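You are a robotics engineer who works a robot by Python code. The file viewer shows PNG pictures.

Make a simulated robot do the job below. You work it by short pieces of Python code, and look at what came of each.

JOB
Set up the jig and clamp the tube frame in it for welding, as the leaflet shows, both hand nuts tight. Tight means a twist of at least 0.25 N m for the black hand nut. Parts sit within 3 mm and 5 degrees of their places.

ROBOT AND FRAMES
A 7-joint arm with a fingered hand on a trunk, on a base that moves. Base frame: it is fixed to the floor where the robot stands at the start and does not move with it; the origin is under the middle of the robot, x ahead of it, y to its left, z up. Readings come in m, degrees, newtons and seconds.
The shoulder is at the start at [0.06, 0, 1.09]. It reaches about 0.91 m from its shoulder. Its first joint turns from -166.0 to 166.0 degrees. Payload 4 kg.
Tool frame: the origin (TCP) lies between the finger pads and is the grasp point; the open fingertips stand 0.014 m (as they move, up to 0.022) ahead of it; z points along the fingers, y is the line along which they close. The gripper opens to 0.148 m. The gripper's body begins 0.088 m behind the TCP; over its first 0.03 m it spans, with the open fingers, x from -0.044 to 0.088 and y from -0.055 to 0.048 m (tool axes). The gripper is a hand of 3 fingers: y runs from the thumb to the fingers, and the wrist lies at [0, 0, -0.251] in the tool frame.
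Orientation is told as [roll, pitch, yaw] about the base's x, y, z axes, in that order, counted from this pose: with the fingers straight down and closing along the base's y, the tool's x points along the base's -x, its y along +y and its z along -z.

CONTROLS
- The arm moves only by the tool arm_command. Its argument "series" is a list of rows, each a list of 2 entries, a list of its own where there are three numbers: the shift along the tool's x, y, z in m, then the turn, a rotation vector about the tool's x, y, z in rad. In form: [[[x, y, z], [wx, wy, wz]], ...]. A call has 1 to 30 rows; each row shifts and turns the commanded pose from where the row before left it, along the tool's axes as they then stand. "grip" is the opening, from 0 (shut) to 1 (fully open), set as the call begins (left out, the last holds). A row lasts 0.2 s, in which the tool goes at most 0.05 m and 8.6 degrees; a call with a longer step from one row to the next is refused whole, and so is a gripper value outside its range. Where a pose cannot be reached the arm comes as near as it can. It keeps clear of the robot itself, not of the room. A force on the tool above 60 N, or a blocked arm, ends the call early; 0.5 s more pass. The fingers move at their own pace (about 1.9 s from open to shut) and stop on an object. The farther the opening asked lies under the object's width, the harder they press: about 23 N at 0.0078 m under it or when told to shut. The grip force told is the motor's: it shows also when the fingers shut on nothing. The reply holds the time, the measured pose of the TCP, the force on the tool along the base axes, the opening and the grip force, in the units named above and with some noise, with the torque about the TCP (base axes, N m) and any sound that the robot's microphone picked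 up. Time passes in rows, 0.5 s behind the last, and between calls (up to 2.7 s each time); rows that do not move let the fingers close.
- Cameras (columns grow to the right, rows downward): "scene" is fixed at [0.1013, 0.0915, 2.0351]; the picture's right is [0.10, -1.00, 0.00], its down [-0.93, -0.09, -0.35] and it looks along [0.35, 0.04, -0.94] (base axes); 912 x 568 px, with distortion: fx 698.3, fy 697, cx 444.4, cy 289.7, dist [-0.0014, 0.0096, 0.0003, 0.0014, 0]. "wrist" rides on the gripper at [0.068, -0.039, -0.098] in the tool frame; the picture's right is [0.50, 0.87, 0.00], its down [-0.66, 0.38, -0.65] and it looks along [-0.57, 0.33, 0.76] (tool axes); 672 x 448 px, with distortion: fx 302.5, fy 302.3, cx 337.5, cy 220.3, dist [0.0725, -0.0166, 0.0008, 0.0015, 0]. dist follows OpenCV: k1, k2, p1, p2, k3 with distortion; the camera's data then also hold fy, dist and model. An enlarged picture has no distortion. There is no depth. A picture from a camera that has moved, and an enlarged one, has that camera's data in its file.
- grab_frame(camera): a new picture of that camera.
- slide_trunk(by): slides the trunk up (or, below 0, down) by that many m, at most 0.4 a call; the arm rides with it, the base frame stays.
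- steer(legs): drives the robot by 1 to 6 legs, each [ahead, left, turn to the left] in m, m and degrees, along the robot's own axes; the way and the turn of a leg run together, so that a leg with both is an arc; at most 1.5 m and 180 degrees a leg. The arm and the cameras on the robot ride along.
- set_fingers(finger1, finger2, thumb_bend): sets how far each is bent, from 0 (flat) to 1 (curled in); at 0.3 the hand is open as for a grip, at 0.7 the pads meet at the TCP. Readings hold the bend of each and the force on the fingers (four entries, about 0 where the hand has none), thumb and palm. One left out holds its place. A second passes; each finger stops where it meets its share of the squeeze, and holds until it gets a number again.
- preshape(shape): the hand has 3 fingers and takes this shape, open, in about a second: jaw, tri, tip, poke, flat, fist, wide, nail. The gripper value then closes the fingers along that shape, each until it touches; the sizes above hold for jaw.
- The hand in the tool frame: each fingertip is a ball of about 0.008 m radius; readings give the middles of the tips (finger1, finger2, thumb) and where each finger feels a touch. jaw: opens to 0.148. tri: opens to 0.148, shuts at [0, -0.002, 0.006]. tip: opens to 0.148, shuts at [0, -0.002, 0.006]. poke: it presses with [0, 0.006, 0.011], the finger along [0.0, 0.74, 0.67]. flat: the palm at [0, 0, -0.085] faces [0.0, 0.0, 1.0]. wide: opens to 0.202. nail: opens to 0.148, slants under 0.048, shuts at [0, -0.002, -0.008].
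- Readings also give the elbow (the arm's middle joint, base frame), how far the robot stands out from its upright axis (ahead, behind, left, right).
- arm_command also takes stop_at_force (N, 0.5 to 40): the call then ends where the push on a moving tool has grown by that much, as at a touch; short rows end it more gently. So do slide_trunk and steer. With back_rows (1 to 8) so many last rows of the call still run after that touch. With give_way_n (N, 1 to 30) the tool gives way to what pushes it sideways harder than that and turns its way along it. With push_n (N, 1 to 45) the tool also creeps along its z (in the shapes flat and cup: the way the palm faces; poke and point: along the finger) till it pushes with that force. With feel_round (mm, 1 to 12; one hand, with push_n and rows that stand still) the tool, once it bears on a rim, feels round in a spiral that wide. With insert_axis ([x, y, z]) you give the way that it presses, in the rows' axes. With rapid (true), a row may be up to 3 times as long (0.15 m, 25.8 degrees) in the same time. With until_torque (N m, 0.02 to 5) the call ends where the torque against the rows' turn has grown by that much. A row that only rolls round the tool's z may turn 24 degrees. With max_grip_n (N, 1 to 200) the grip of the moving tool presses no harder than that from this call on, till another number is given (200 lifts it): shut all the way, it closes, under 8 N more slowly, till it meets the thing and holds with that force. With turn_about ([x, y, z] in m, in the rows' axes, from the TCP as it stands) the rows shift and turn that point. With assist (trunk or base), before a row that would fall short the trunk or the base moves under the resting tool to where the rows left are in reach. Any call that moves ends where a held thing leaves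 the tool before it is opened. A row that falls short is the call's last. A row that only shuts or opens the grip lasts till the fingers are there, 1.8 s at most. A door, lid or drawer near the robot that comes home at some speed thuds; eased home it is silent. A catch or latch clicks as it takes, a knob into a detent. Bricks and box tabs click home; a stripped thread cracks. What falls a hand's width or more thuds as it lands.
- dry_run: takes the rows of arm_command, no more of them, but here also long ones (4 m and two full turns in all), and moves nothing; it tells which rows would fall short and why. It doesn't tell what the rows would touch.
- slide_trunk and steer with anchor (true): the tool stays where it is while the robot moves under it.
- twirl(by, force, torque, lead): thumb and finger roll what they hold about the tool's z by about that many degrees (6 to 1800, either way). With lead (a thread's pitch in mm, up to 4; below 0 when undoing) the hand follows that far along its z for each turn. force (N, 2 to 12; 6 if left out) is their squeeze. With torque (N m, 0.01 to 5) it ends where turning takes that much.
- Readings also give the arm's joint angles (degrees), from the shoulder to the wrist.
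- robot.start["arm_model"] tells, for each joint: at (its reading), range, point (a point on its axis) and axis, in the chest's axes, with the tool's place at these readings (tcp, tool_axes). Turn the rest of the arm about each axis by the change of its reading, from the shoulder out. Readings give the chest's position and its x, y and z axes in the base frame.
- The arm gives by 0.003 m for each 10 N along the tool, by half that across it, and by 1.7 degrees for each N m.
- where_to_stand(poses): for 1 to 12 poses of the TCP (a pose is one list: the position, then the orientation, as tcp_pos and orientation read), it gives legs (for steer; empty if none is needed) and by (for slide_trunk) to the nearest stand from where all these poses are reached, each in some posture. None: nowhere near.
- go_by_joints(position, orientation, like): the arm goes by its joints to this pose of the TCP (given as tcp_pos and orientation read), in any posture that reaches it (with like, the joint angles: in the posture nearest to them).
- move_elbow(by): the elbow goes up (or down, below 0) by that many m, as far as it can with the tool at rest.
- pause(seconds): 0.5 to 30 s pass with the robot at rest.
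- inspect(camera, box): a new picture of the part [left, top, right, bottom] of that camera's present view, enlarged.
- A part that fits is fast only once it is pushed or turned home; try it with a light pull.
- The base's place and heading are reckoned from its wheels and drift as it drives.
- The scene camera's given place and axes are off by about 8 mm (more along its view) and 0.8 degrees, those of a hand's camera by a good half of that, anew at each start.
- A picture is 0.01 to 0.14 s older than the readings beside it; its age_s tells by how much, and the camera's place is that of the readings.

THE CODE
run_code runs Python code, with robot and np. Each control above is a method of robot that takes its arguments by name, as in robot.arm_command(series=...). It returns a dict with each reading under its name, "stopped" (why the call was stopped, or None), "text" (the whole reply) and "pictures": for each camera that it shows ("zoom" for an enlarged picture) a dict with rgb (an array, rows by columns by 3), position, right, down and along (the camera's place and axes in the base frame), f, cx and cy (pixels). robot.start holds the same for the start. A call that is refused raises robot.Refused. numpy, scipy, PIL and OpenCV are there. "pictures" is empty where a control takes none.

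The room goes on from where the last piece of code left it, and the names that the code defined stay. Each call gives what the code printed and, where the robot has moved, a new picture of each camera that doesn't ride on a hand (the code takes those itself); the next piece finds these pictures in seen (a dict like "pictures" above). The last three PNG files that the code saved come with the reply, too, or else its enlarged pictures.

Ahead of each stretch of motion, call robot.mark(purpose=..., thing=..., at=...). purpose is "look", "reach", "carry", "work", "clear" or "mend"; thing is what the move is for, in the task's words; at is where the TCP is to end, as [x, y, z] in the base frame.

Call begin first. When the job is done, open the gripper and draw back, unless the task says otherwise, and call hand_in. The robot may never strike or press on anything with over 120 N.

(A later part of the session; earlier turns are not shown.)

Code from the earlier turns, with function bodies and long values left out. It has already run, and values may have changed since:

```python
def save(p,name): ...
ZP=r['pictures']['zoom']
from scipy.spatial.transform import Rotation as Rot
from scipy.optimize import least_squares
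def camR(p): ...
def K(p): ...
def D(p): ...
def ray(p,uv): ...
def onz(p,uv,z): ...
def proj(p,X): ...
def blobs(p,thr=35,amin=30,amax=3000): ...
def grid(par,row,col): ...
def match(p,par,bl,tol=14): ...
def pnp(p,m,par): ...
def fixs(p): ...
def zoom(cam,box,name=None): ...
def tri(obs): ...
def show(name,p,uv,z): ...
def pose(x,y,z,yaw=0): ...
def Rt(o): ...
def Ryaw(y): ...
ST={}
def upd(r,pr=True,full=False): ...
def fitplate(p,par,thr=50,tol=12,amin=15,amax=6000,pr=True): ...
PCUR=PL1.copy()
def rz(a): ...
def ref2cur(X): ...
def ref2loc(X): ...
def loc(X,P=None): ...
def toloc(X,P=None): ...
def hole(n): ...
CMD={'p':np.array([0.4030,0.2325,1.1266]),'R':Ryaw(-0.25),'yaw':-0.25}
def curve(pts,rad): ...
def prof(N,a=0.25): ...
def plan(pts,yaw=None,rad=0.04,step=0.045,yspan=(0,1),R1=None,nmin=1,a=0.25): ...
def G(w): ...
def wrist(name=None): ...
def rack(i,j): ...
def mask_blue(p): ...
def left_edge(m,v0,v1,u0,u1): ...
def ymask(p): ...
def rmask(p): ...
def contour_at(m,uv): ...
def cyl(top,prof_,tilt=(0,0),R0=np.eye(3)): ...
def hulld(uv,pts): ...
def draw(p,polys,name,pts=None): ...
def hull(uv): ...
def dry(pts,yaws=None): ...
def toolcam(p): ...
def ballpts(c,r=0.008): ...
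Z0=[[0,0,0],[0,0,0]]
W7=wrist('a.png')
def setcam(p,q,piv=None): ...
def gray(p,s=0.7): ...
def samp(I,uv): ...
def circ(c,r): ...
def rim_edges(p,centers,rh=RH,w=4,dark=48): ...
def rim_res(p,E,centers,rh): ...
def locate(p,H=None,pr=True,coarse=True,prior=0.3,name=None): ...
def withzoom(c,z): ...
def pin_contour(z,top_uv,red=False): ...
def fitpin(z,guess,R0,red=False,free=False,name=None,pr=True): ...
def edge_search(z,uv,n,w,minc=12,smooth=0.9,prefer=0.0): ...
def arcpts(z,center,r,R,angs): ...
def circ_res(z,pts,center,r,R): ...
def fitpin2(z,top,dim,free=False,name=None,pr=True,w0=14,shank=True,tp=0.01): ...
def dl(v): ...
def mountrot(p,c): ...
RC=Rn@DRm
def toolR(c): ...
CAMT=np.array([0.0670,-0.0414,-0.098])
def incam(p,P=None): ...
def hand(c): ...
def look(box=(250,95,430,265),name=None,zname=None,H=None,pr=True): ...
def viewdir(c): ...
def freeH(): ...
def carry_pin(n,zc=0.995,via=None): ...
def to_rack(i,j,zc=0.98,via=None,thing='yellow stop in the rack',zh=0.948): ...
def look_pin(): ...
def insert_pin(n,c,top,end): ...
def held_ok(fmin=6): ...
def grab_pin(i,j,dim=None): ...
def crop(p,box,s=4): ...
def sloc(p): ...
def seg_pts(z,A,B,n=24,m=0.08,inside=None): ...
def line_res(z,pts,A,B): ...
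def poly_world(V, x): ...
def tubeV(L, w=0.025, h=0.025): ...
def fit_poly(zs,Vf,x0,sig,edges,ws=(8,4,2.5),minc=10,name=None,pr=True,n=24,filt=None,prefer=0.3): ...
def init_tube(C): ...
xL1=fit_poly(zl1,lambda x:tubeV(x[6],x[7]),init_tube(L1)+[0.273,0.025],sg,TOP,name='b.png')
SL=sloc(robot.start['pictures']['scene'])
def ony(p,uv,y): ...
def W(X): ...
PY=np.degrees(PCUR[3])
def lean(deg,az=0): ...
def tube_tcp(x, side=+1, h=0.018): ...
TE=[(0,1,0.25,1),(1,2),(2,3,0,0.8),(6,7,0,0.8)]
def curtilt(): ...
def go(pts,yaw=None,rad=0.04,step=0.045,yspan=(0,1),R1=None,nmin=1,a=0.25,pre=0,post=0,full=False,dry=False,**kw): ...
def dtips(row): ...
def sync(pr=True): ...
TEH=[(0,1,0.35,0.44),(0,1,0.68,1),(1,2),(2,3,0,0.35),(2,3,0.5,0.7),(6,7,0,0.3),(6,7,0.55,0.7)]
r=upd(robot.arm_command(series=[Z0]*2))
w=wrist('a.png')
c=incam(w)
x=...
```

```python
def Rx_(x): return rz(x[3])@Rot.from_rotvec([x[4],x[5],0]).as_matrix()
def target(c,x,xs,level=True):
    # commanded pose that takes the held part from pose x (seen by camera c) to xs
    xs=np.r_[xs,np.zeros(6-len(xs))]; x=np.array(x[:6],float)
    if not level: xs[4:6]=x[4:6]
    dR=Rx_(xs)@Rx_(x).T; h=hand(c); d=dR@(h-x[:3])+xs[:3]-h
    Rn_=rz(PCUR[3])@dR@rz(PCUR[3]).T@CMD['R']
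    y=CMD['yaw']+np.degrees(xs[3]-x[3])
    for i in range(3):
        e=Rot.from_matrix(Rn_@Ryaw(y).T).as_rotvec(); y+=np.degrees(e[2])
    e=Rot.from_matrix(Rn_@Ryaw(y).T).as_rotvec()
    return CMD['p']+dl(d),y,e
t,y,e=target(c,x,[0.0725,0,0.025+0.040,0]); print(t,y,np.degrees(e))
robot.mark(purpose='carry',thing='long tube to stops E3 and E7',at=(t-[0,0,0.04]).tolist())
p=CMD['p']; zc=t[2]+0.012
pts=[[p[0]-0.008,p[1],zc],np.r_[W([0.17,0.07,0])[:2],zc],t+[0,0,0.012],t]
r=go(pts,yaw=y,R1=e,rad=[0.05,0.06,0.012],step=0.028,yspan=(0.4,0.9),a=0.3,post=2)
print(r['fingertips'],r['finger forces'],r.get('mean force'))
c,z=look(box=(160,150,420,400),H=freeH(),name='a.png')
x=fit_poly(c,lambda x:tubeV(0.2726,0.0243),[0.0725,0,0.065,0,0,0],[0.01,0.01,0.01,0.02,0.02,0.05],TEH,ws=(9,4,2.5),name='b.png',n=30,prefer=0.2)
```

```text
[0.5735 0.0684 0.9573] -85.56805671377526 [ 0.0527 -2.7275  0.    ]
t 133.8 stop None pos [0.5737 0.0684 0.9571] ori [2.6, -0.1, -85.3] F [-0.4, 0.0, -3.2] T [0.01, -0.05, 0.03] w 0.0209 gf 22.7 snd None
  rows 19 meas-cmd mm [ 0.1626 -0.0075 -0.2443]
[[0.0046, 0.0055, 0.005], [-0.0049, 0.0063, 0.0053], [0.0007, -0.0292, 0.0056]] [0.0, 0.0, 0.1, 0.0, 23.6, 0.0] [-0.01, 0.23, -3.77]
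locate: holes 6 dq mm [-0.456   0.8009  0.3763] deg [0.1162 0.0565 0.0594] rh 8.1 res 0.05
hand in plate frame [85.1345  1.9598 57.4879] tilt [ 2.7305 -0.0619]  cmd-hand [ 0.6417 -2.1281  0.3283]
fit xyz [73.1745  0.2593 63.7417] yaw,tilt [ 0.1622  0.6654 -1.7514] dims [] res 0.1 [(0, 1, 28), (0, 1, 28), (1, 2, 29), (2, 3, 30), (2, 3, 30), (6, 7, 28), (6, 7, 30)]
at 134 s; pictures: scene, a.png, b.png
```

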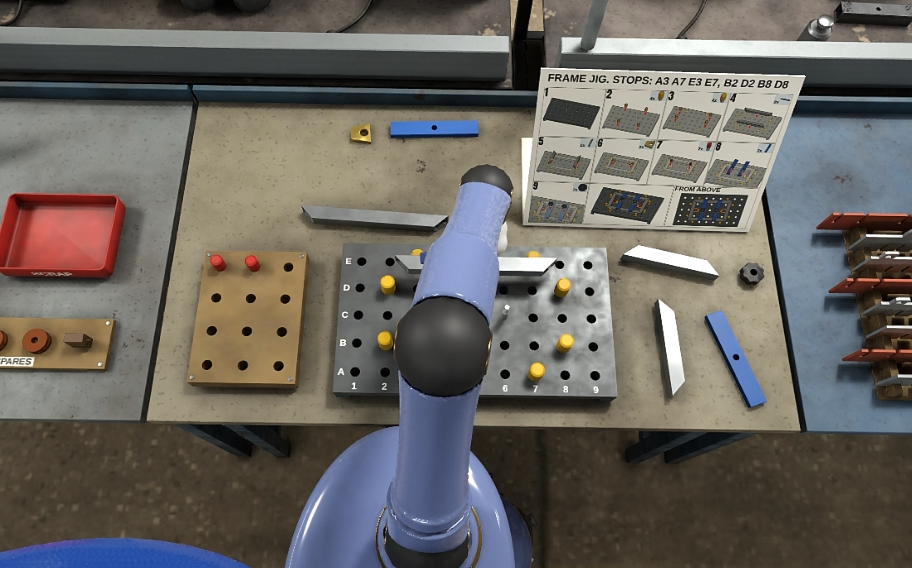

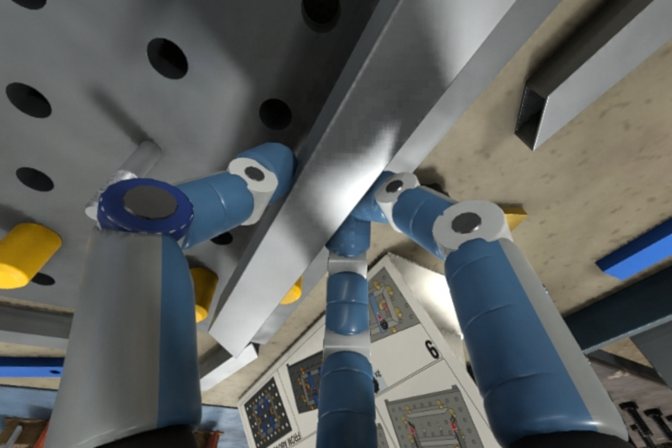

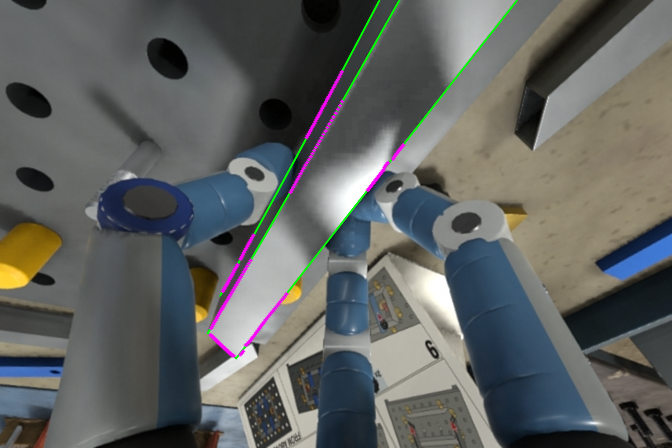

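```python
def szoom(box,name=None): return sloc(zoom('scene',box,name))
def sbox(X,half=(45,30)):
    u=proj(SL,X); return [u[0]-half[0],u[1]-half[1],u[0]+half[0],u[1]+half[1]]
def fit_multi(views,Vf,x0,sig,ws=(8,4,2.5),minc=10,n=24,prefer=0.25,pr=True,fs=0.7):
    # views: (picture, edges, name, weight)
    x=np.array(x0,float); x0=x.copy(); sig=np.array(sig,float)
    for w in ws:
        V=poly_world(Vf(x),x); Es=[]
        for iz,(z,edges,nm,wt) in enumerate(views):
            for e in edges:
                a,b_=e[:2]; A,B=V[a],V[b_]
                if len(e)>2: A,B=V[a]+(V[b_]-V[a])*e[2],V[a]+(V[b_]-V[a])*e[3]
                uv,nn=seg_pts(z,A,B,n=n,inside=V[:4].mean(0)); sc=z['f']/np.linalg.norm((A+B)/2-z['position'])/2200
                E=edge_search(z,uv,nn,max(2.5,w*sc),minc=minc,prefer=prefer)
                if len(E)>2: Es.append((iz,a,b_,E))
        def f(x):
            V=poly_world(Vf(x),x); return np.r_[np.concatenate([views[iz][3]*line_res(views[iz][0],E[:,:2],V[a],V[b_]) for iz,a,b_,E in Es]),(x-x0)/sig]
        res=least_squares(f,x,loss='cauchy',f_scale=fs,x_scale=1e-3); x=res.x
    if pr: print('fit xyz',x[:3]*1000,'yaw,tilt',np.degrees(x[3:6]),'dims',x[6:]*1000,'res',round(np.median(np.abs(res.fun)),2),[(iz,len(E)) for iz,a,b_,E in Es])
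    V=poly_world(Vf(x),x)
    for iz,(z,edges,nm,wt) in enumerate(views):
        if nm: draw(z,[proj(z,np.linspace(V[e[0]],V[e[1]],12))[list(range(12))+list(range(11,-1,-1))] for e in edges],nm,np.vstack([E for j,a,b_,E in Es if j==iz])[:,:2])
    return x
zs=szoom([385,225,575,300])
SE=[(0,1,0.02,0.13),(0,1,0.7,0.98),(1,2),(2,3,0.02,0.25),(3,0)]
LV=lambda x:tubeV(0.2726,0.0243)
xs_=fit_multi([(zs,SE,None,1)],LV,x,[0.01,0.01,1e-5,0.02,1e-5,1e-5])
xj=fit_multi([(zs,SE,'a.png',1),(c,TEH,'b.png',1)],LV,x,[0.01,0.01,0.01,0.02,0.02,0.05])
```

```text
fit xyz [72.9807  1.0057 63.7417] yaw,tilt [ 0.2228  0.6654 -1.7514] dims [] res 0.11 [(0, 24), (0, 24), (0, 24), (0, 24), (0, 24)]
fit xyz [73.2451  1.0795 63.2588] yaw,tilt [ 0.0592  0.2732 -1.7437] dims [] res 0.16 [(0, 24), (0, 24), (0, 24), (0, 24), (0, 24), (1, 24), (1, 23), (1, 23), (1, 24), (1, 24), (1, 23), (1, 24)]
at 134 s; pictures: a.png, b.png
```

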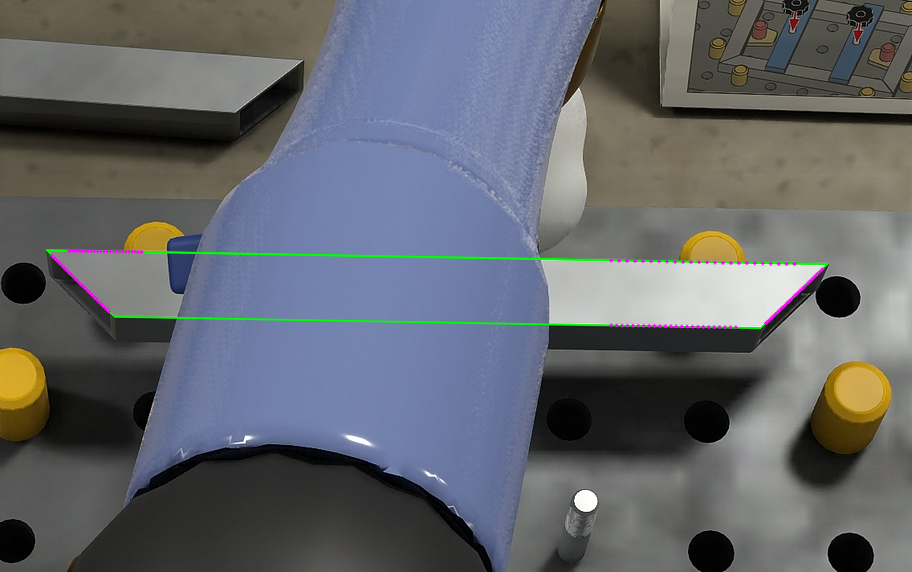

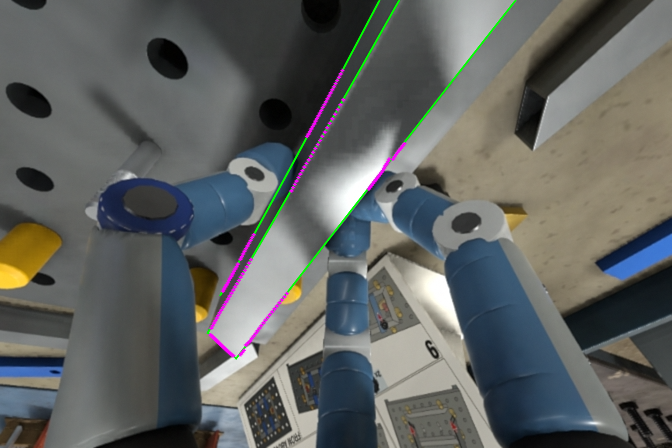

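```python
xj[5]+=np.radians(0.3)
t1,y,e=target(c,xj,[0.0738,0,0.0285,0])
t2=t1+dl([0.0018,0,-0.0042])
robot.mark(purpose='carry',thing='long tube against stops E3 and E7',at=t2.tolist())
r=go([t1+[0,0,0.026],t1,t2],yaw=y,R1=e,rad=[0.005,0.002],step=0.005,yspan=(0,0.4),a=0.1,stop_at_force=8,post=2)
print(r.get('mean force'))
c,z=look(box=(160,150,420,400),H=freeH())
zs=szoom([385,235,575,310])
SE=[(0,1,0.02,0.11),(0,1,0.7,0.8),(1,2),(2,3,0.02,0.25),(3,0)]
xj=fit_multi([(zs,SE,'a.png',1),(c,TEH,'b.png',1)],LV,[0.0755,0,0.025,0,0,0],[0.01,0.01,0.01,0.02,0.02,0.05])
```

```text
t 136.2 stop None pos [0.5758 0.0681 0.9195] ori [1.3, -0.8, -85.4] F [-1.9, 0.0, -2.4] T [0.03, 0.0, -0.01] w 0.0209 gf 23.4 snd None
  rows 11 meas-cmd mm [-0.0288  0.6269  1.4163]
[-0.87, 0.11, -2.43]
locate: holes 7 dq mm [0.2673 1.5088 0.0638] deg [0.0794 0.1319 0.0791] rh 8.07 res 0.136
hand in plate frame [86.925   0.6782 18.9827] tilt [ 1.2204 -0.585 ]  cmd-hand [ 1.0432 -1.9327 -0.4271]
fit xyz [75.1471 -0.0684 25.2111] yaw,tilt [ 0.0522  0.0914 -0.4214] dims [] res 0.16 [(0, 24), (0, 24), (0, 24), (0, 24), (0, 24), (1, 23), (1, 24), (1, 22), (1, 24), (1, 24), (1, 24), (1, 24)]
at 136 s; pictures: scene, a.png, b.png
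```

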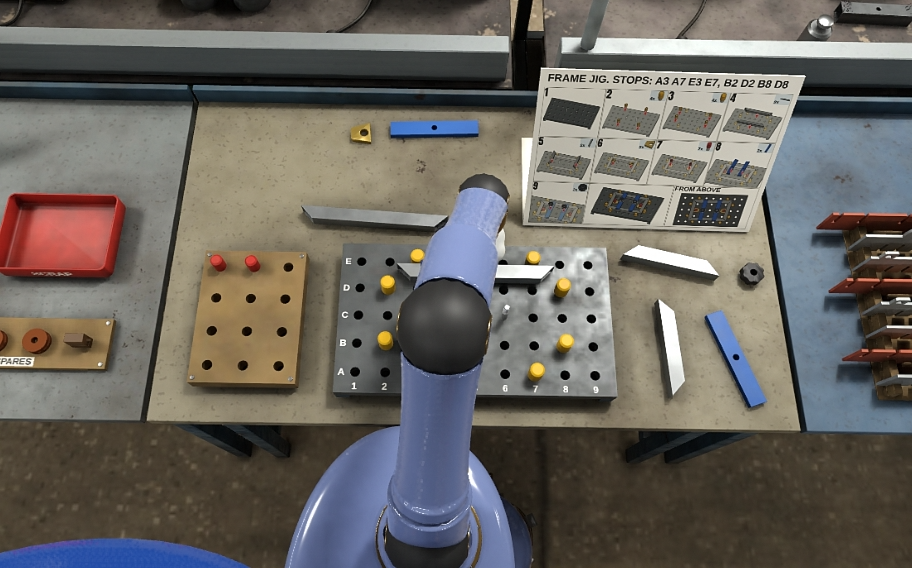

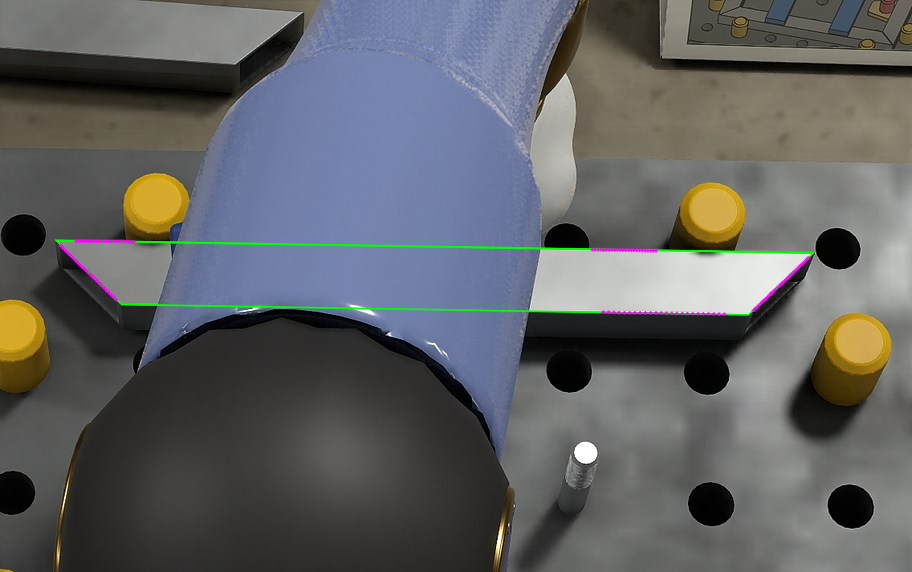

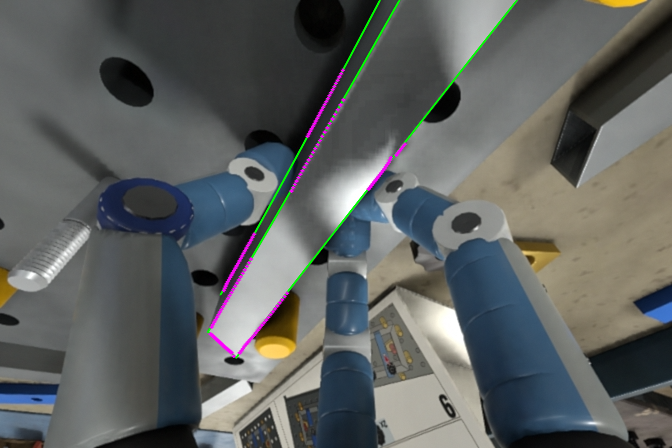

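```python
def tcam(p):
    pp=dict(p); pp['position']=CAMT.copy(); pp['right'],pp['down'],pp['along']=RC.T; return pp
def onx(p,uv,x):
    d=ray(p,uv); o=p['position']; return o+d*((x-o[0])/d[:,0])[:,None]
tc=tcam(W7)
for nm,uv in {'r82':[(104,110),(84,198)],'r39':[(227,163),(115,198)],'r29':[(254,173),(150,202)],'r17':[(281,188),(180,207)],'r13':[(293,188),(205,212)]}.items():
    print(nm,(onx(tc,uv,0.0105)[:,1:]*1000).ravel())
print('plate corners',onz(sloc(ZP),[(69,60),(842,72),(875,512),(37,499)],0.0))
print(xL1)
```

```text
r82 [-77.0508 -18.9597 -65.6743 -48.6646]
r39 [-46.2511 -18.2441 -61.7457 -46.013 ]
r29 [-38.1897 -17.2618 -56.1938 -43.7382]
r17 [-29.034  -18.7376 -50.653  -42.0157]
r13 [-25.2142 -15.9936 -45.4717 -40.6946]
plate corners [[ 0.134   0.234   0.    ]
 [ 0.1348 -0.2352  0.    ]
 [-0.1354 -0.235   0.    ]
 [-0.1353  0.2347  0.    ]]
[ 0.1958  0.1844 -0.013  -0.0616  0.     -0.      0.2726  0.0243]
at 136 s; pictures: none, as the robot has not moved
```

```python
robot.mark(purpose='clear',thing='long tube at stops E3 and E7',at=CMD['p'].tolist())
r=go([CMD['p']+[0,0,-0.0008]],nmin=1,post=5,grip=G(0.060)); print(r['fingertips'],r['finger forces'])
OFF=np.array([0.0008,-0.0018,0.0003])
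def tube_tcp(x,side=+1,h=0.0185,off=0.005):
    n=np.array([np.cos(x[3]),np.sin(x[3]),0]); return np.r_[x[:2],x[2]-0.025+h]+side*off*n, np.degrees(x[3])-90*side
gL1,yw=tube_tcp(xL1)
robot.mark(purpose='reach',thing='near long tube',at=W(gL1).tolist())
p=CMD['p']
if max(ST['finger forces'])<0.5 and ST['gripper_width']>0.052:
    r=go([[p[0],p[1],0.965],np.r_[W(gL1)[:2],0.965],W(gL1+[0,0,0.036])],yaw=yw+PY,R1=np.zeros(3),rad=[0.03,0.035],yspan=(0.2,0.9),post=1)
    c,z=look(H=freeH())
    x=fit_poly(c,LV,xL1[:6],[0.01,0.01,0.002,0.01,0.002,0.002],TE,ws=(7,4,2.5),name='a.png',n=40,prefer=0.2)
    zs=szoom([385,235,575,310],'b.png')
```

```text
t 139.2 stop None pos [0.5757 0.0675 0.9183] ori [1.3, -0.8, -85.4] F [0.0, 0.2, -0.2] T [-0.01, 0.02, -0.04] w 0.0606 gf 0.1 snd None
  rows 6 meas-cmd mm [-0.1288  0.0269  1.0163]
[[0.0331, 0.0202, 0.0065], [-0.0328, 0.0209, 0.0052], [0.0001, -0.0375, 0.0057]] [0.1, 0.0, 0.0, 0.0, 0.0, 0.1]
t 141.4 stop None pos [0.6739 0.2606 0.9169] ori [0.1, 0.2, -89.1] F [-0.2, -0.4, 0.2] T [0.02, 0.01, -0.04] w 0.0609 gf 0.0 snd None
  rows 10 meas-cmd mm [-0.0519  0.8482  0.5719]
locate: holes 2 dq mm [-1.2244  2.0083 -0.7783] deg [-0.0126  0.0078  0.0292] rh 8.14 res 0.049
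hand in plate frame [201.089  185.0825  18.1257] tilt [0.0691 0.2526]  cmd-hand [ 0.5828 -2.837  -1.3257]
fit xyz [197.4342 185.1071 -14.5771] yaw,tilt [-3.6145  0.0162 -0.7913] dims [] res 0.1 [(0, 1, 38), (1, 2, 40), (2, 3, 40), (6, 7, 38)]
at 141 s; pictures: scene, a.png, b.png
```

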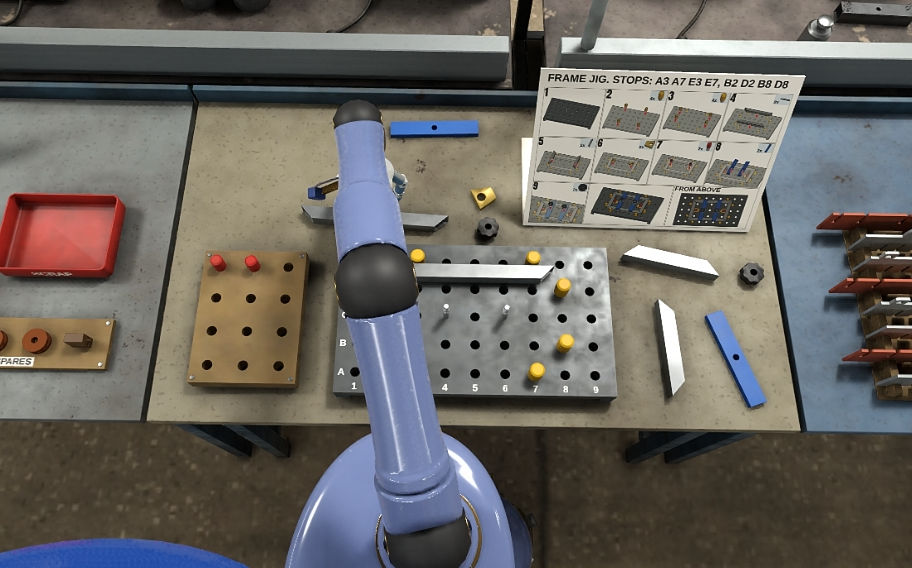

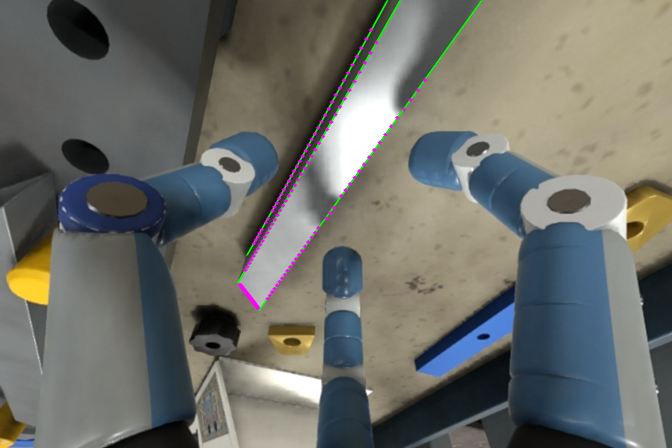

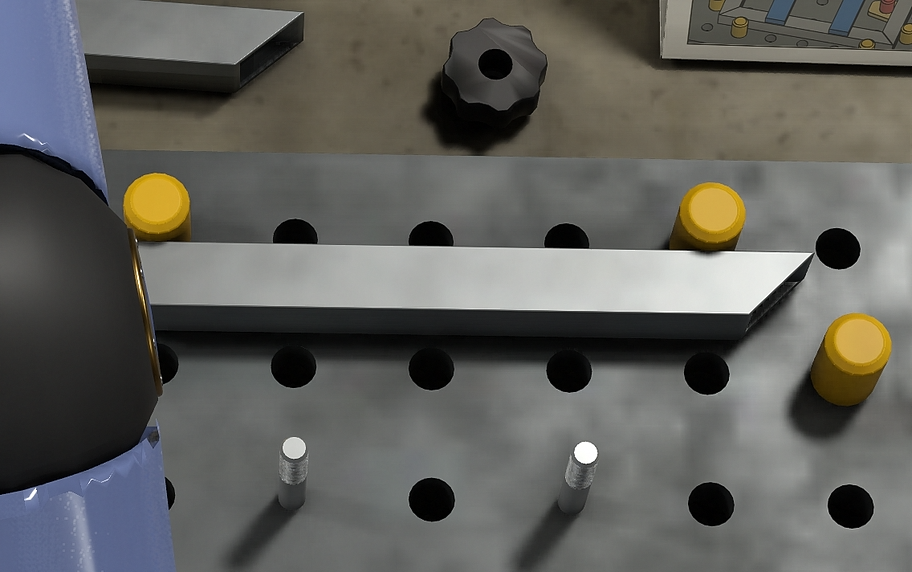

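```python
xE=fit_multi([(zs,[(0,1,0.25,0.8),(1,2),(2,3,0.02,0.9)],None,1)],LV,[0.0755,0,0.025,0,0,0],[0.01,0.01,1e-6,0.02,1e-6,1e-6])
t=CMD['p']+dl([0.0009,-0.0006,-0.038])
robot.mark(purpose='reach',thing='near long tube',at=t.tolist())
r=go([t+[0,0,0.02],t],rad=0.008,step=0.014)
r=upd(robot.set_fingers(finger1=0.597,finger2=0.597,thumb_bend=0.75),full=True)
w=wrist('a.png'); c=incam(w); print(hand(c))
TEH2=[(0,1,0.3,0.4),(0,1,0.72,1),(1,2),(2,3,0,0.35),(2,3,0.5,0.7),(6,7,0,0.25),(6,7,0.58,0.7)]
x=fit_poly(c,LV,x,[0.01,0.01,0.01,0.02,0.01,0.05],TEH2,ws=(9,4,2.5),name='b.png',n=30,prefer=0.2)
```

```text
fit xyz [75.432  -0.2682 25.    ] yaw,tilt [0.0269 0.     0.    ] dims [] res 0.07 [(0, 24), (0, 24), (0, 24)]
t 142.6 stop None pos [0.6751 0.2607 0.8787] ori [0.1, 0.3, -89.0] F [-0.1, 0.0, -0.4] T [-0.02, 0.0, 0.0] w 0.0609 gf 0.2 snd None
  rows 4 meas-cmd mm [0.2018 1.472  0.3719]
t: 143.9
tcp_pos: [0.6754, 0.2607, 0.8791]
orientation: [0.2, 0.3, -89.0]
contact_force: [1.0, 0.0, 1.2]
mean force: [-0.37, 0.0, 0.34]
ft_torque: [0.02, 0.04, 0.0]
gripper_width: 0.0286
gripper_force: 17.4
shape: fingers
bend: [0.58, 0.58, 0.67]
finger forces: [8.7, 9.1, 0.0, 0.1, 17.0, 0.0]
fingertips: [[0.0254, 0.0186, 0.007], [-0.025, 0.0179, 0.0058], [-0.0005, -0.0179, 0.0079]]
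touch: [[0.0252, 0.0115, 0.0068], [-0.025, 0.012, 0.0059], [0.001, -0.0125, 0.0077]]
joint angles: [-18.2, 50.1, -3.7, 73.3, 3.6, 56.5, 12.6]
elbow: [0.3949, 0.1867, 1.2764]
trunk travel left (down, up): [-0.525, 0.065]
robot x, y, heading: [0.0654, 0.1017, -0.2]
stands out: [0.659, 0.333, 0.327, 0.327]
chest position: [0.0653, 0.1036, 1.0889]
chest axes: [[1.0, -0.0038, -0.0001], [0.0038, 1.0, -0.0001], [0.0001, 0.0001, 1.0]]
[ 0.2023  0.1827 -0.0212]
fit xyz [194.5817 212.7461   0.645 ] yaw,tilt [-3.1703  1.4864 -7.2845] dims [] res 0.15 [(0, 1, 20), (0, 1, 30), (1, 2, 27), (2, 3, 12), (2, 3, 29), (6, 7, 18), (6, 7, 21)]
at 144 s; pictures: scene, a.png, b.png
```

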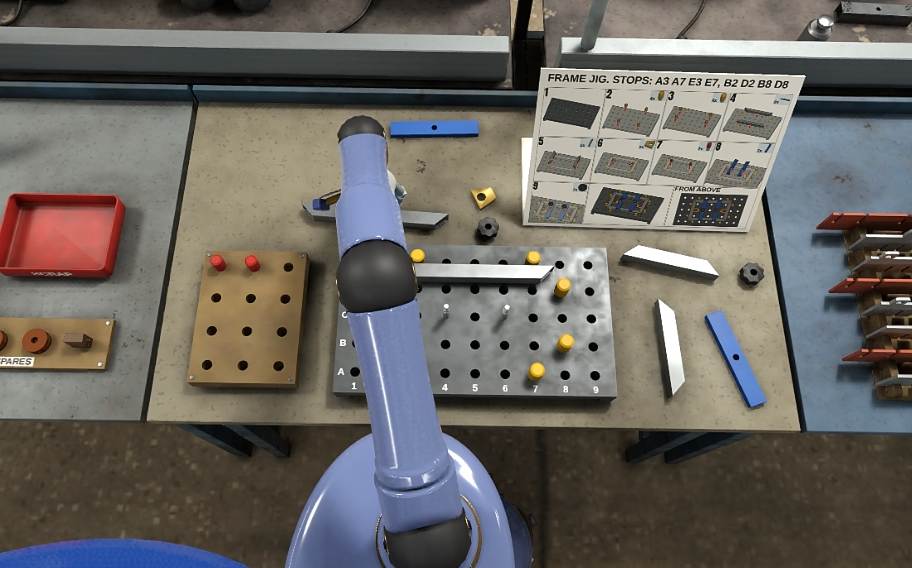

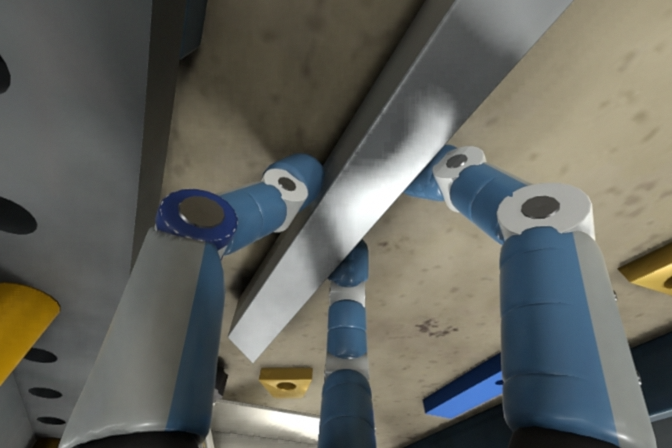

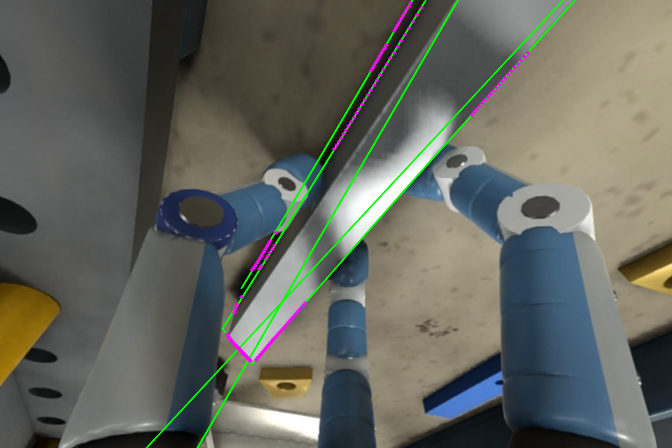

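```python
x=fit_poly(c,LV,[0.2025,0.1835,-0.0145,xL1[3],0,0],[0.01,0.005,0.002,0.02,0.01,0.02],TEH2,ws=(7,4,2.5),name='b.png',n=30,prefer=0.2)
def target(c,x,xs,level=True):
    xs=np.r_[xs,np.zeros(6-len(xs))]; x=np.array(x[:6],float)
    if not level: xs[4:6]=x[4:6]
    dR=Rx_(xs)@Rx_(x).T; h=hand(c); d=dR@(h-x[:3])+xs[:3]-h
    Rn_=rz(PCUR[3])@dR@rz(PCUR[3]).T@CMD['R']
    y=CMD['yaw']+np.degrees(xs[3]-x[3])
    for i in range(3):
        e=Rot.from_matrix(Rn_@Ryaw(y).T).as_rotvec(); y+=np.degrees(e[2])
    return CMD['p']+dl(d),y,Rot.from_matrix(Rn_@Ryaw(y).T).as_rotvec()
t,y,e=target(c,x,[-0.0725,0,0.065,-np.pi],level=False); print(t,y,np.degrees(e))
p=CMD['p']; zc=0.987
pts=[[p[0],p[1],zc],np.r_[t[:2],zc],t]
go(pts,yaw=y,R1=e,rad=[0.045,0.03],yspan=(0.12,0.97),a=0.12,dry=True)
rows,_,_,_=plan(pts,y,[0.045,0.03],0.045,(0.12,0.97),e,1,0.12); print(len(rows))
print(dry([[p[0],p[1],zc],[0.55,0.16,zc],t,t-[0,0,0.04]],[CMD['yaw'],-177,y,y]))
```

```text
fit xyz [202.5041 182.9852 -15.0392] yaw,tilt [-3.7687  0.1771 -0.2269] dims [] res 0.06 [(0, 1, 28), (0, 1, 30), (1, 2, 30), (2, 3, 30), (2, 3, 30), (6, 7, 30), (6, 7, 30)]
[0.4163 0.0548 0.9584] -265.03220798091786 [-0.  0. -0.]
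31 every row is in reach
fingertips at the last pose, as now bent (base frame): [[0.401, 0.028, 0.955], [0.396, 0.078, 0.956], [0.434, 0.056, 0.954]]
31
every row is in reach
at 144 s; pictures: scene, b.png
```

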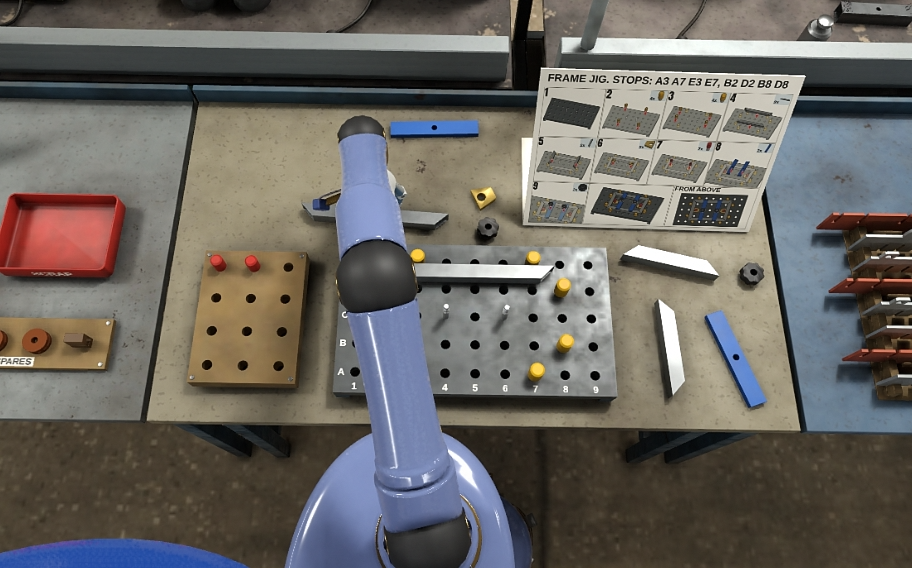

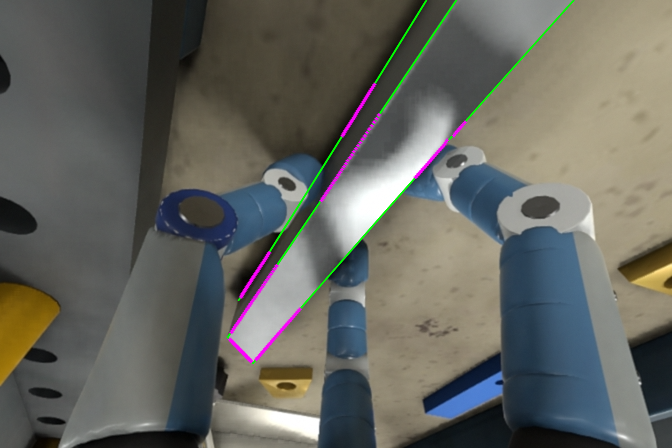

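```python
CYL=[(hole(n)[:2],0.012,0.032) for n in 'A3 A7 E3 E7 B2 D2 B8 D8'.split()]+[(hole(n)[:2],0.005,0.0535) for n in('C4','C6')]+[(rack(i,4)[:2],0.01,0.02) for i in(1,2)]
BOX={'plate':(-0.135,0.135,-0.235,0.235,0.0),'tubeE':(0.063,0.088,-0.137,0.137,0.025),'rack':(-0.125,0.115,0.29,0.48,-0.008)}
def clear(P):
    o={}
    for i,(cc,r_,h) in enumerate(CYL):
        a=np.linalg.norm(P[:,:2]-cc,axis=1)-r_; b_=P[:,2]-h; o['cyl%d'%i]=(np.hypot(np.maximum(a,0),np.maximum(b_,0))+np.minimum(np.maximum(a,b_),0))
    for k,(x0,x1,y0,y1,h) in BOX.items():
        q=np.c_[np.maximum(x0-P[:,0],P[:,0]-x1),np.maximum(y0-P[:,1],P[:,1]-y1),P[:,2]-h]; o[k]=np.linalg.norm(np.maximum(q,0),axis=1)+np.minimum(q.max(1),0)
    a=-( (P[:,0]-0.188)*0.878-(P[:,2]+0.035)*0.479); b_=np.maximum(P[:,1]+0.088,-0.518-P[:,1]); cz=P[:,2]-0.24
    q=np.c_[a,b_,cz]; o['leaflet']=np.linalg.norm(np.maximum(q,0),axis=1)+np.minimum(q.max(1),0)
    return o
def fingerpts(rs):
    P=[];Rr=[]
    for r_,az in zip(rs,(30,150,270)):
        j1=(np.interp(r_,[8,17,29,39,82],[21,29,38,46,77]),-18.); j2=(np.interp(r_,[8,17,29,39,82],[43,50.5,56,61.7,66]),-44.)
        for (a,b_),rad in [(((r_,6.),j1),9.5),((j1,j2),11),((j2,(38,-95.)),13)]:
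            for s in np.linspace(0,1,5):
                rr=a[0]+(b_[0]-a[0])*s; zz=a[1]+(b_[1]-a[1])*s; P.append([rr*np.cos(np.radians(az)),rr*np.sin(np.radians(az)),zz]); Rr.append(rad)
    P+= [[70,-41,-100],[0,0,-120],[0,0,-190],[0,0,-251]]; Rr+=[24,56,50,55]
    return np.array(P)/1000,np.array(Rr)/1000
def partpts(c,x,V,edges):
    Vw=poly_world(V,x); P=np.vstack([np.linspace(Vw[a],Vw[b_],40) for a,b_ in edges]); return (P-hand(c))@toolR(c)
BOT=[(4,5),(5,6),(6,7),(7,4)]
def sweep(rows,P,Rr=0,skip=(),n=3):
    p,R=CMD['p'].copy(),CMD['R'].copy(); best={}
    for i,(d,wv) in enumerate(rows):
        for s in (0.33,0.66,1):
            pp=p+R@np.array(d)*s; RR_=R@Rot.from_rotvec(np.array(wv)*s).as_matrix()
            for k,v in clear(toloc(P@RR_.T+pp-OFF)).items():
                m=(v-Rr).min()
                if k not in skip and (k not in best or m<best[k][0]): best[k]=(round(float(m),4),i)
        p,R=pp,RR_
    o=sorted(best.items(),key=lambda kv:kv[1])[:n]; print('clearance',o); return o[0][1][0]
TP=partpts(c,x,LV(0),BOT)
kw=dict(yaw=y,R1=e,rad=[0.04,0.03],yspan=(0.12,0.99),a=0.10)
rows,_,_,_=plan(pts,**kw); print(len(rows)); m=sweep(rows,TP); sweep(rows,*fingerpts([31,31,18]))
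robot.mark(purpose='carry',thing='long tube to stops A3 and A7',at=(t-[0,0,0.04]).tolist())
if m>0.006 and len(rows)<=30:
    r=go(pts,**kw); print(r['fingertips'],r['finger forces'],r['joint angles'])
    c,z=look(box=(160,150,420,400),H=freeH(),name='a.png'); zs=szoom([385,310,575,385],'c.png')
```

```text
30
clearance [('cyl1', (0.0081, 29)), ('cyl0', (0.0083, 29)), ('cyl9', (0.0147, 24))]
clearance [('plate', (0.0155, 0)), ('cyl8', (0.0182, 23)), ('cyl2', (0.0397, 13))]
t 150.4 stop None pos [0.4173 0.0554 0.9597] ori [0.0, 0.0, 95.0] F [0.1, -0.4, -3.4] T [-0.01, 0.01, -0.01] w 0.0272 gf 17.9 snd None
  rows 30 meas-cmd mm [0.996  0.6269 1.3327]
[[0.0228, 0.0142, 0.005], [-0.0228, 0.0153, 0.0055], [0.0006, -0.0208, 0.0091]] [9.0, 8.7, 0.1, 0.0, 18.0, 0.0] [-32.6, 3.2, -42.5, 135.1, 3.2, 42.6, 162.5]
locate: holes 6 dq mm [-0.8996  0.7885  0.1551] deg [-0.022  -0.0294  0.0418] rh 8.07 res 0.075
hand in plate frame [-72.0964   0.1939  59.6138] tilt [-0.0028 -0.0121]  cmd-hand [-0.0408 -1.0488 -0.7746]
at 150 s; pictures: scene, a.png, c.png
```

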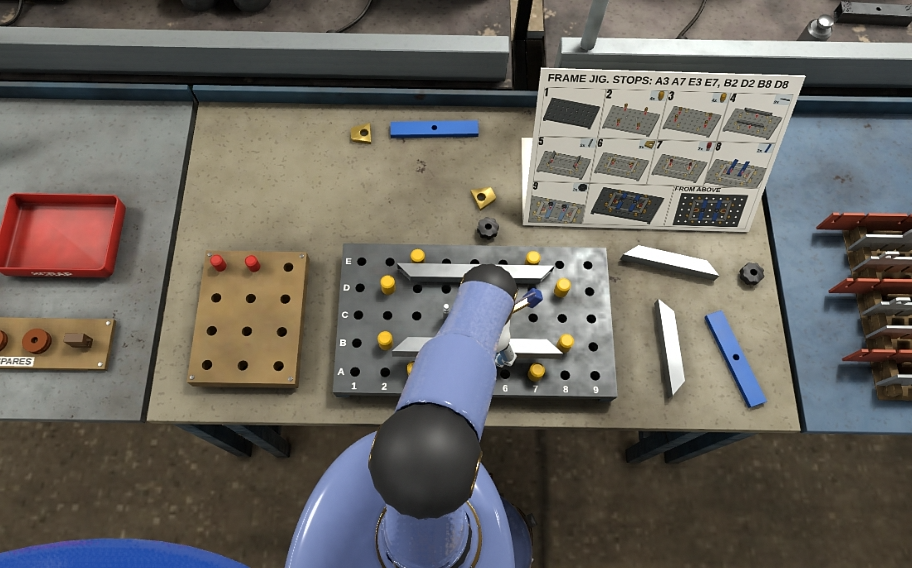

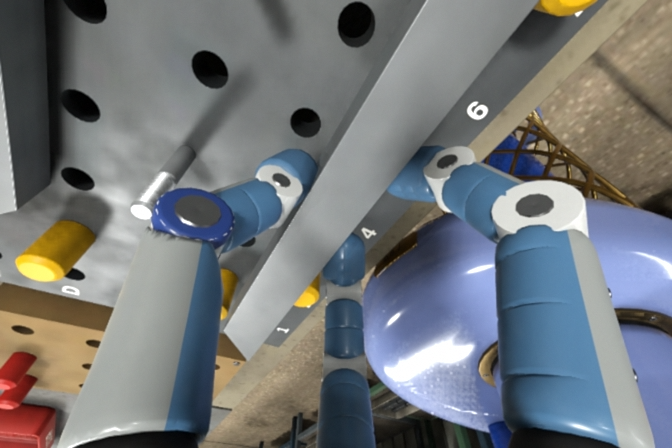

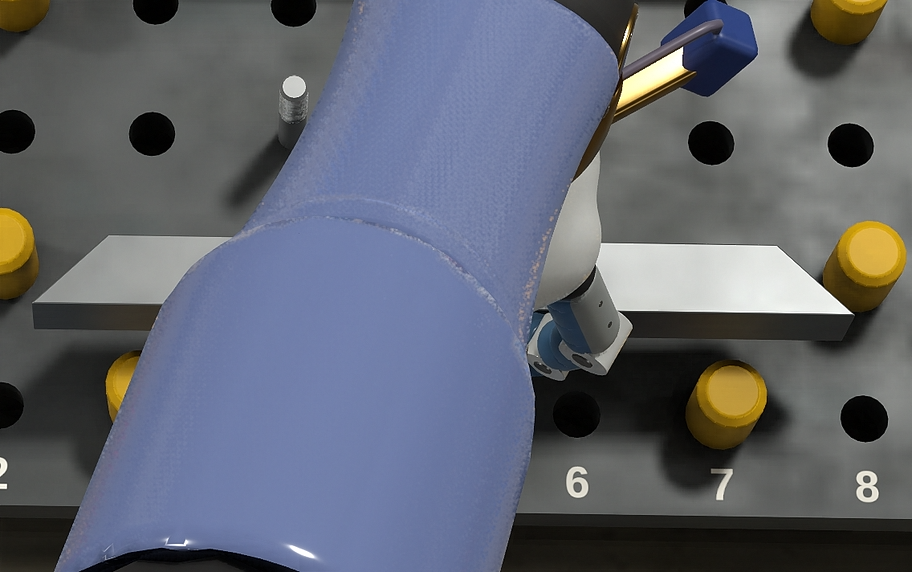

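```python
SE2=[(0,1,0.02,0.24),(0,1,0.87,0.98),(1,2),(2,3,0.02,0.15),(2,3,0.77,0.98),(3,0),(4,5,0.02,0.24),(4,5,0.88,0.98)]
TEH3=[(0,1,0.3,0.4),(0,1,0.72,1),(1,2),(2,3,0,0.35),(2,3,0.5,0.7),(6,7,0,0.12),(6,7,0.56,0.7)]
x0=[-0.0693,0,0.0655,-np.pi,0,-0.08]
xa=fit_multi([(c,TEH3,None,1)],LV,x0,[0.01,0.01,0.01,0.02,0.02,0.2],ws=(7,4,2.5))
xj=fit_multi([(zs,SE2,'a.png',1),(c,TEH3,'b.png',1)],LV,xa,[0.01,0.01,0.01,0.02,0.02,0.2])
```

```text
fit xyz [-65.1096   8.0736  74.0506] yaw,tilt [-178.4187    6.3767  -14.1811] dims [] res 0.06 [(0, 7), (0, 21), (0, 24), (0, 24), (0, 24), (0, 24), (0, 24)]
fit xyz [-65.0988   5.5716  74.0301] yaw,tilt [-178.5374    5.795   -14.1583] dims [] res 0.17 [(0, 23), (0, 21), (0, 3), (0, 10), (1, 13), (1, 20), (1, 24), (1, 24), (1, 24), (1, 24), (1, 24)]
at 150 s; pictures: a.png, b.png
```

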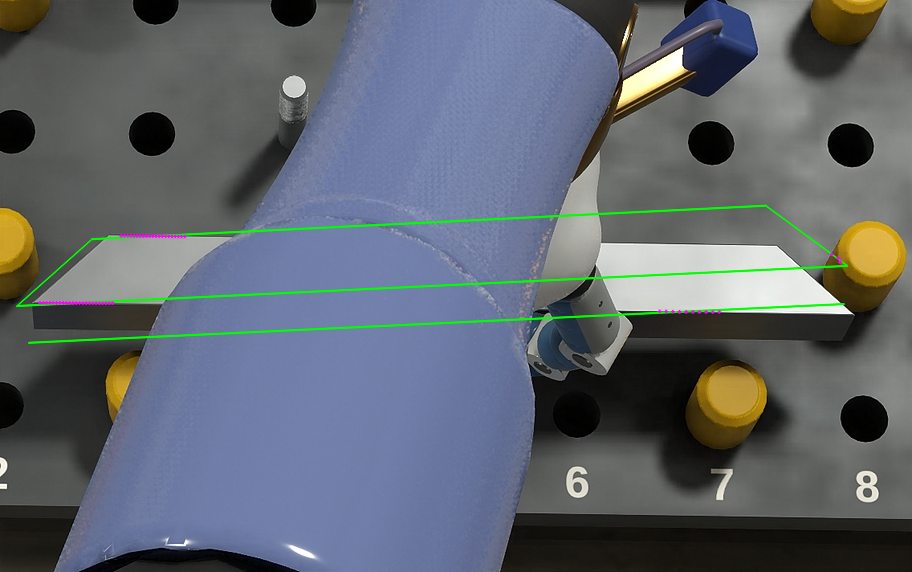

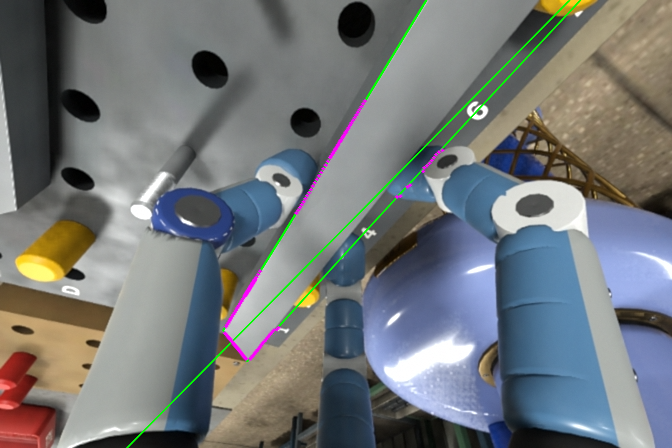

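```python
def fit_corners(obs,Vf,x0,sig):
    x0=np.array(x0,float)
    f=lambda x:np.r_[np.concatenate([proj(z,poly_world(Vf(x),x)[k])-uv for z,k,uv in obs]),(x-x0)/np.array(sig)]
    res=least_squares(f,x0,x_scale=1e-3); x=res.x; print('corners',x[:3]*1000,np.degrees(x[3:6]),np.round(res.fun[:2*len(obs)],1)); return x
xa=fit_corners([(zs,1,(34,302)),(zs,0,(853,314)),(zs,2,(108,236)),(zs,3,(778,245)),(zs,5,(34,328)),(zs,4,(843,340)),(c,1,(248,359)),(c,2,(225,332))],LV,x0,[0.01,0.01,0.01,0.05,0.05,0.2])
SE2=[(0,1,0.02,0.24),(0,1,0.87,0.98),(1,2),(2,3,0.02,0.15),(2,3,0.77,0.98),(3,0),(4,5,0.02,0.24),(4,5,0.88,0.98)]
TEH4=[(0,1,0.3,0.4),(0,1,0.72,1),(1,2),(2,3,0,0.3),(2,3,0.5,0.7)]
xj=fit_multi([(zs,SE2,'a.png',1),(c,TEH4,'b.png',1)],LV,xa,[0.01,0.01,0.01,0.02,0.02,0.2],ws=(3,2.5))
```

```text
corners [-68.9365  -0.606   63.235 ] [-179.7538   -0.4708   -4.3095] [-1.7  0.9  1.7  0.6  0.  -0.8 -0.4 -0.1  1.7  0.4 -1.3 -0.3  0.4  1.2 -1.5 -1.3]
fit xyz [-68.211   -0.6987  61.4162] yaw,tilt [-179.4846   -1.3872   -5.5785] dims [] res 0.18 [(0, 24), (0, 24), (0, 24), (0, 24), (0, 24), (0, 24), (0, 24), (0, 24), (1, 24), (1, 23), (1, 24), (1, 24), (1, 24)]
at 150 s; pictures: a.png, b.png
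```

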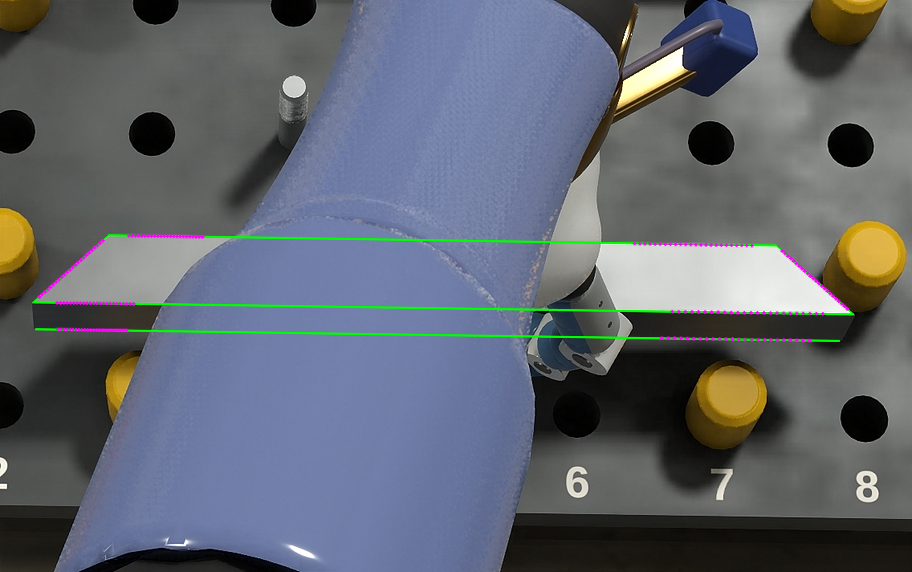

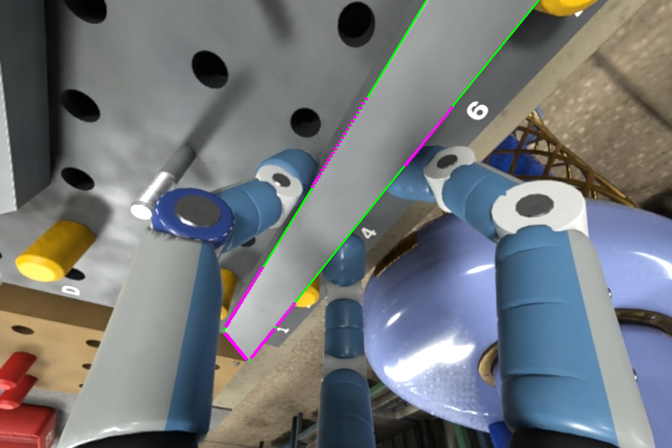

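```python
xm=0.6*xj+0.4*xa
t1,y,e=target(c,xm,[-0.073,-0.0002,0.0285,-np.pi]); print(t1,y,np.degrees(e))
t2=t1+dl([-0.0022,0,-0.0045])
pts=[t1+[0,0,0.030],t1,t2]; kw=dict(yaw=y,R1=e,rad=[0.004,0.002],step=0.005,yspan=(0,0.35),a=0.1)
go(pts,dry=True,**kw)
robot.mark(purpose='carry',thing='long tube against stops A3 and A7',at=t2.tolist())
r=go(pts,stop_at_force=8,post=2,**kw)
print(r.get('mean force'),r['fingertips'],r['finger forces'])
c,z=look(box=(160,150,420,400),H=freeH())
zs=szoom([385,320,575,395])
xj=fit_multi([(zs,SE2,'a.png',1),(c,TEH4,'b.png',1)],LV,[-0.0752,0,0.025,-np.pi,0,0],[0.01,0.01,0.002,0.02,0.005,0.02],ws=(6,3,2.5))
```

```text
[0.412  0.0549 0.9244] -265.4399347304589 [-0.5994 -5.1377 -0.    ]
9 every row is in reach
fingertips at the last pose, as now bent (base frame): [[0.398, 0.031, 0.915], [0.394, 0.076, 0.914], [0.432, 0.056, 0.913]]
t 152.7 stop None pos [0.4103 0.0549 0.9224] ori [-5.1, 0.9, 94.6] F [2.2, 1.3, 3.1] T [0.03, -0.02, 0.0] w 0.0271 gf 17.7 snd None
  rows 11 meas-cmd mm [0.4645 0.221  2.499 ]
[2.03, -0.12, 3.17] [[0.0228, 0.0142, 0.005], [-0.0227, 0.014, 0.0046], [0.0003, -0.0218, 0.01]] [8.9, 8.3, 0.0, 0.0, 18.9, 0.1]
locate: holes 12 dq mm [-0.9173  1.1633  0.0808] deg [-0.0374 -0.0228  0.0423] rh 8.1 res 0.101
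hand in plate frame [-77.9526   0.7279  22.1187] tilt [ 5.2379 -0.9174]  cmd-hand [-0.6289 -1.1925 -1.7459]
fit xyz [-73.8175  -0.1603  24.9999] yaw,tilt [-179.6623   -0.0028   -0.8304] dims [] res 0.19 [(0, 24), (0, 24), (0, 24), (0, 15), (0, 24), (0, 24), (0, 16), (0, 18), (1, 24), (1, 24), (1, 24), (1, 24), (1, 24)]
at 153 s; pictures: scene, a.png, b.png
```

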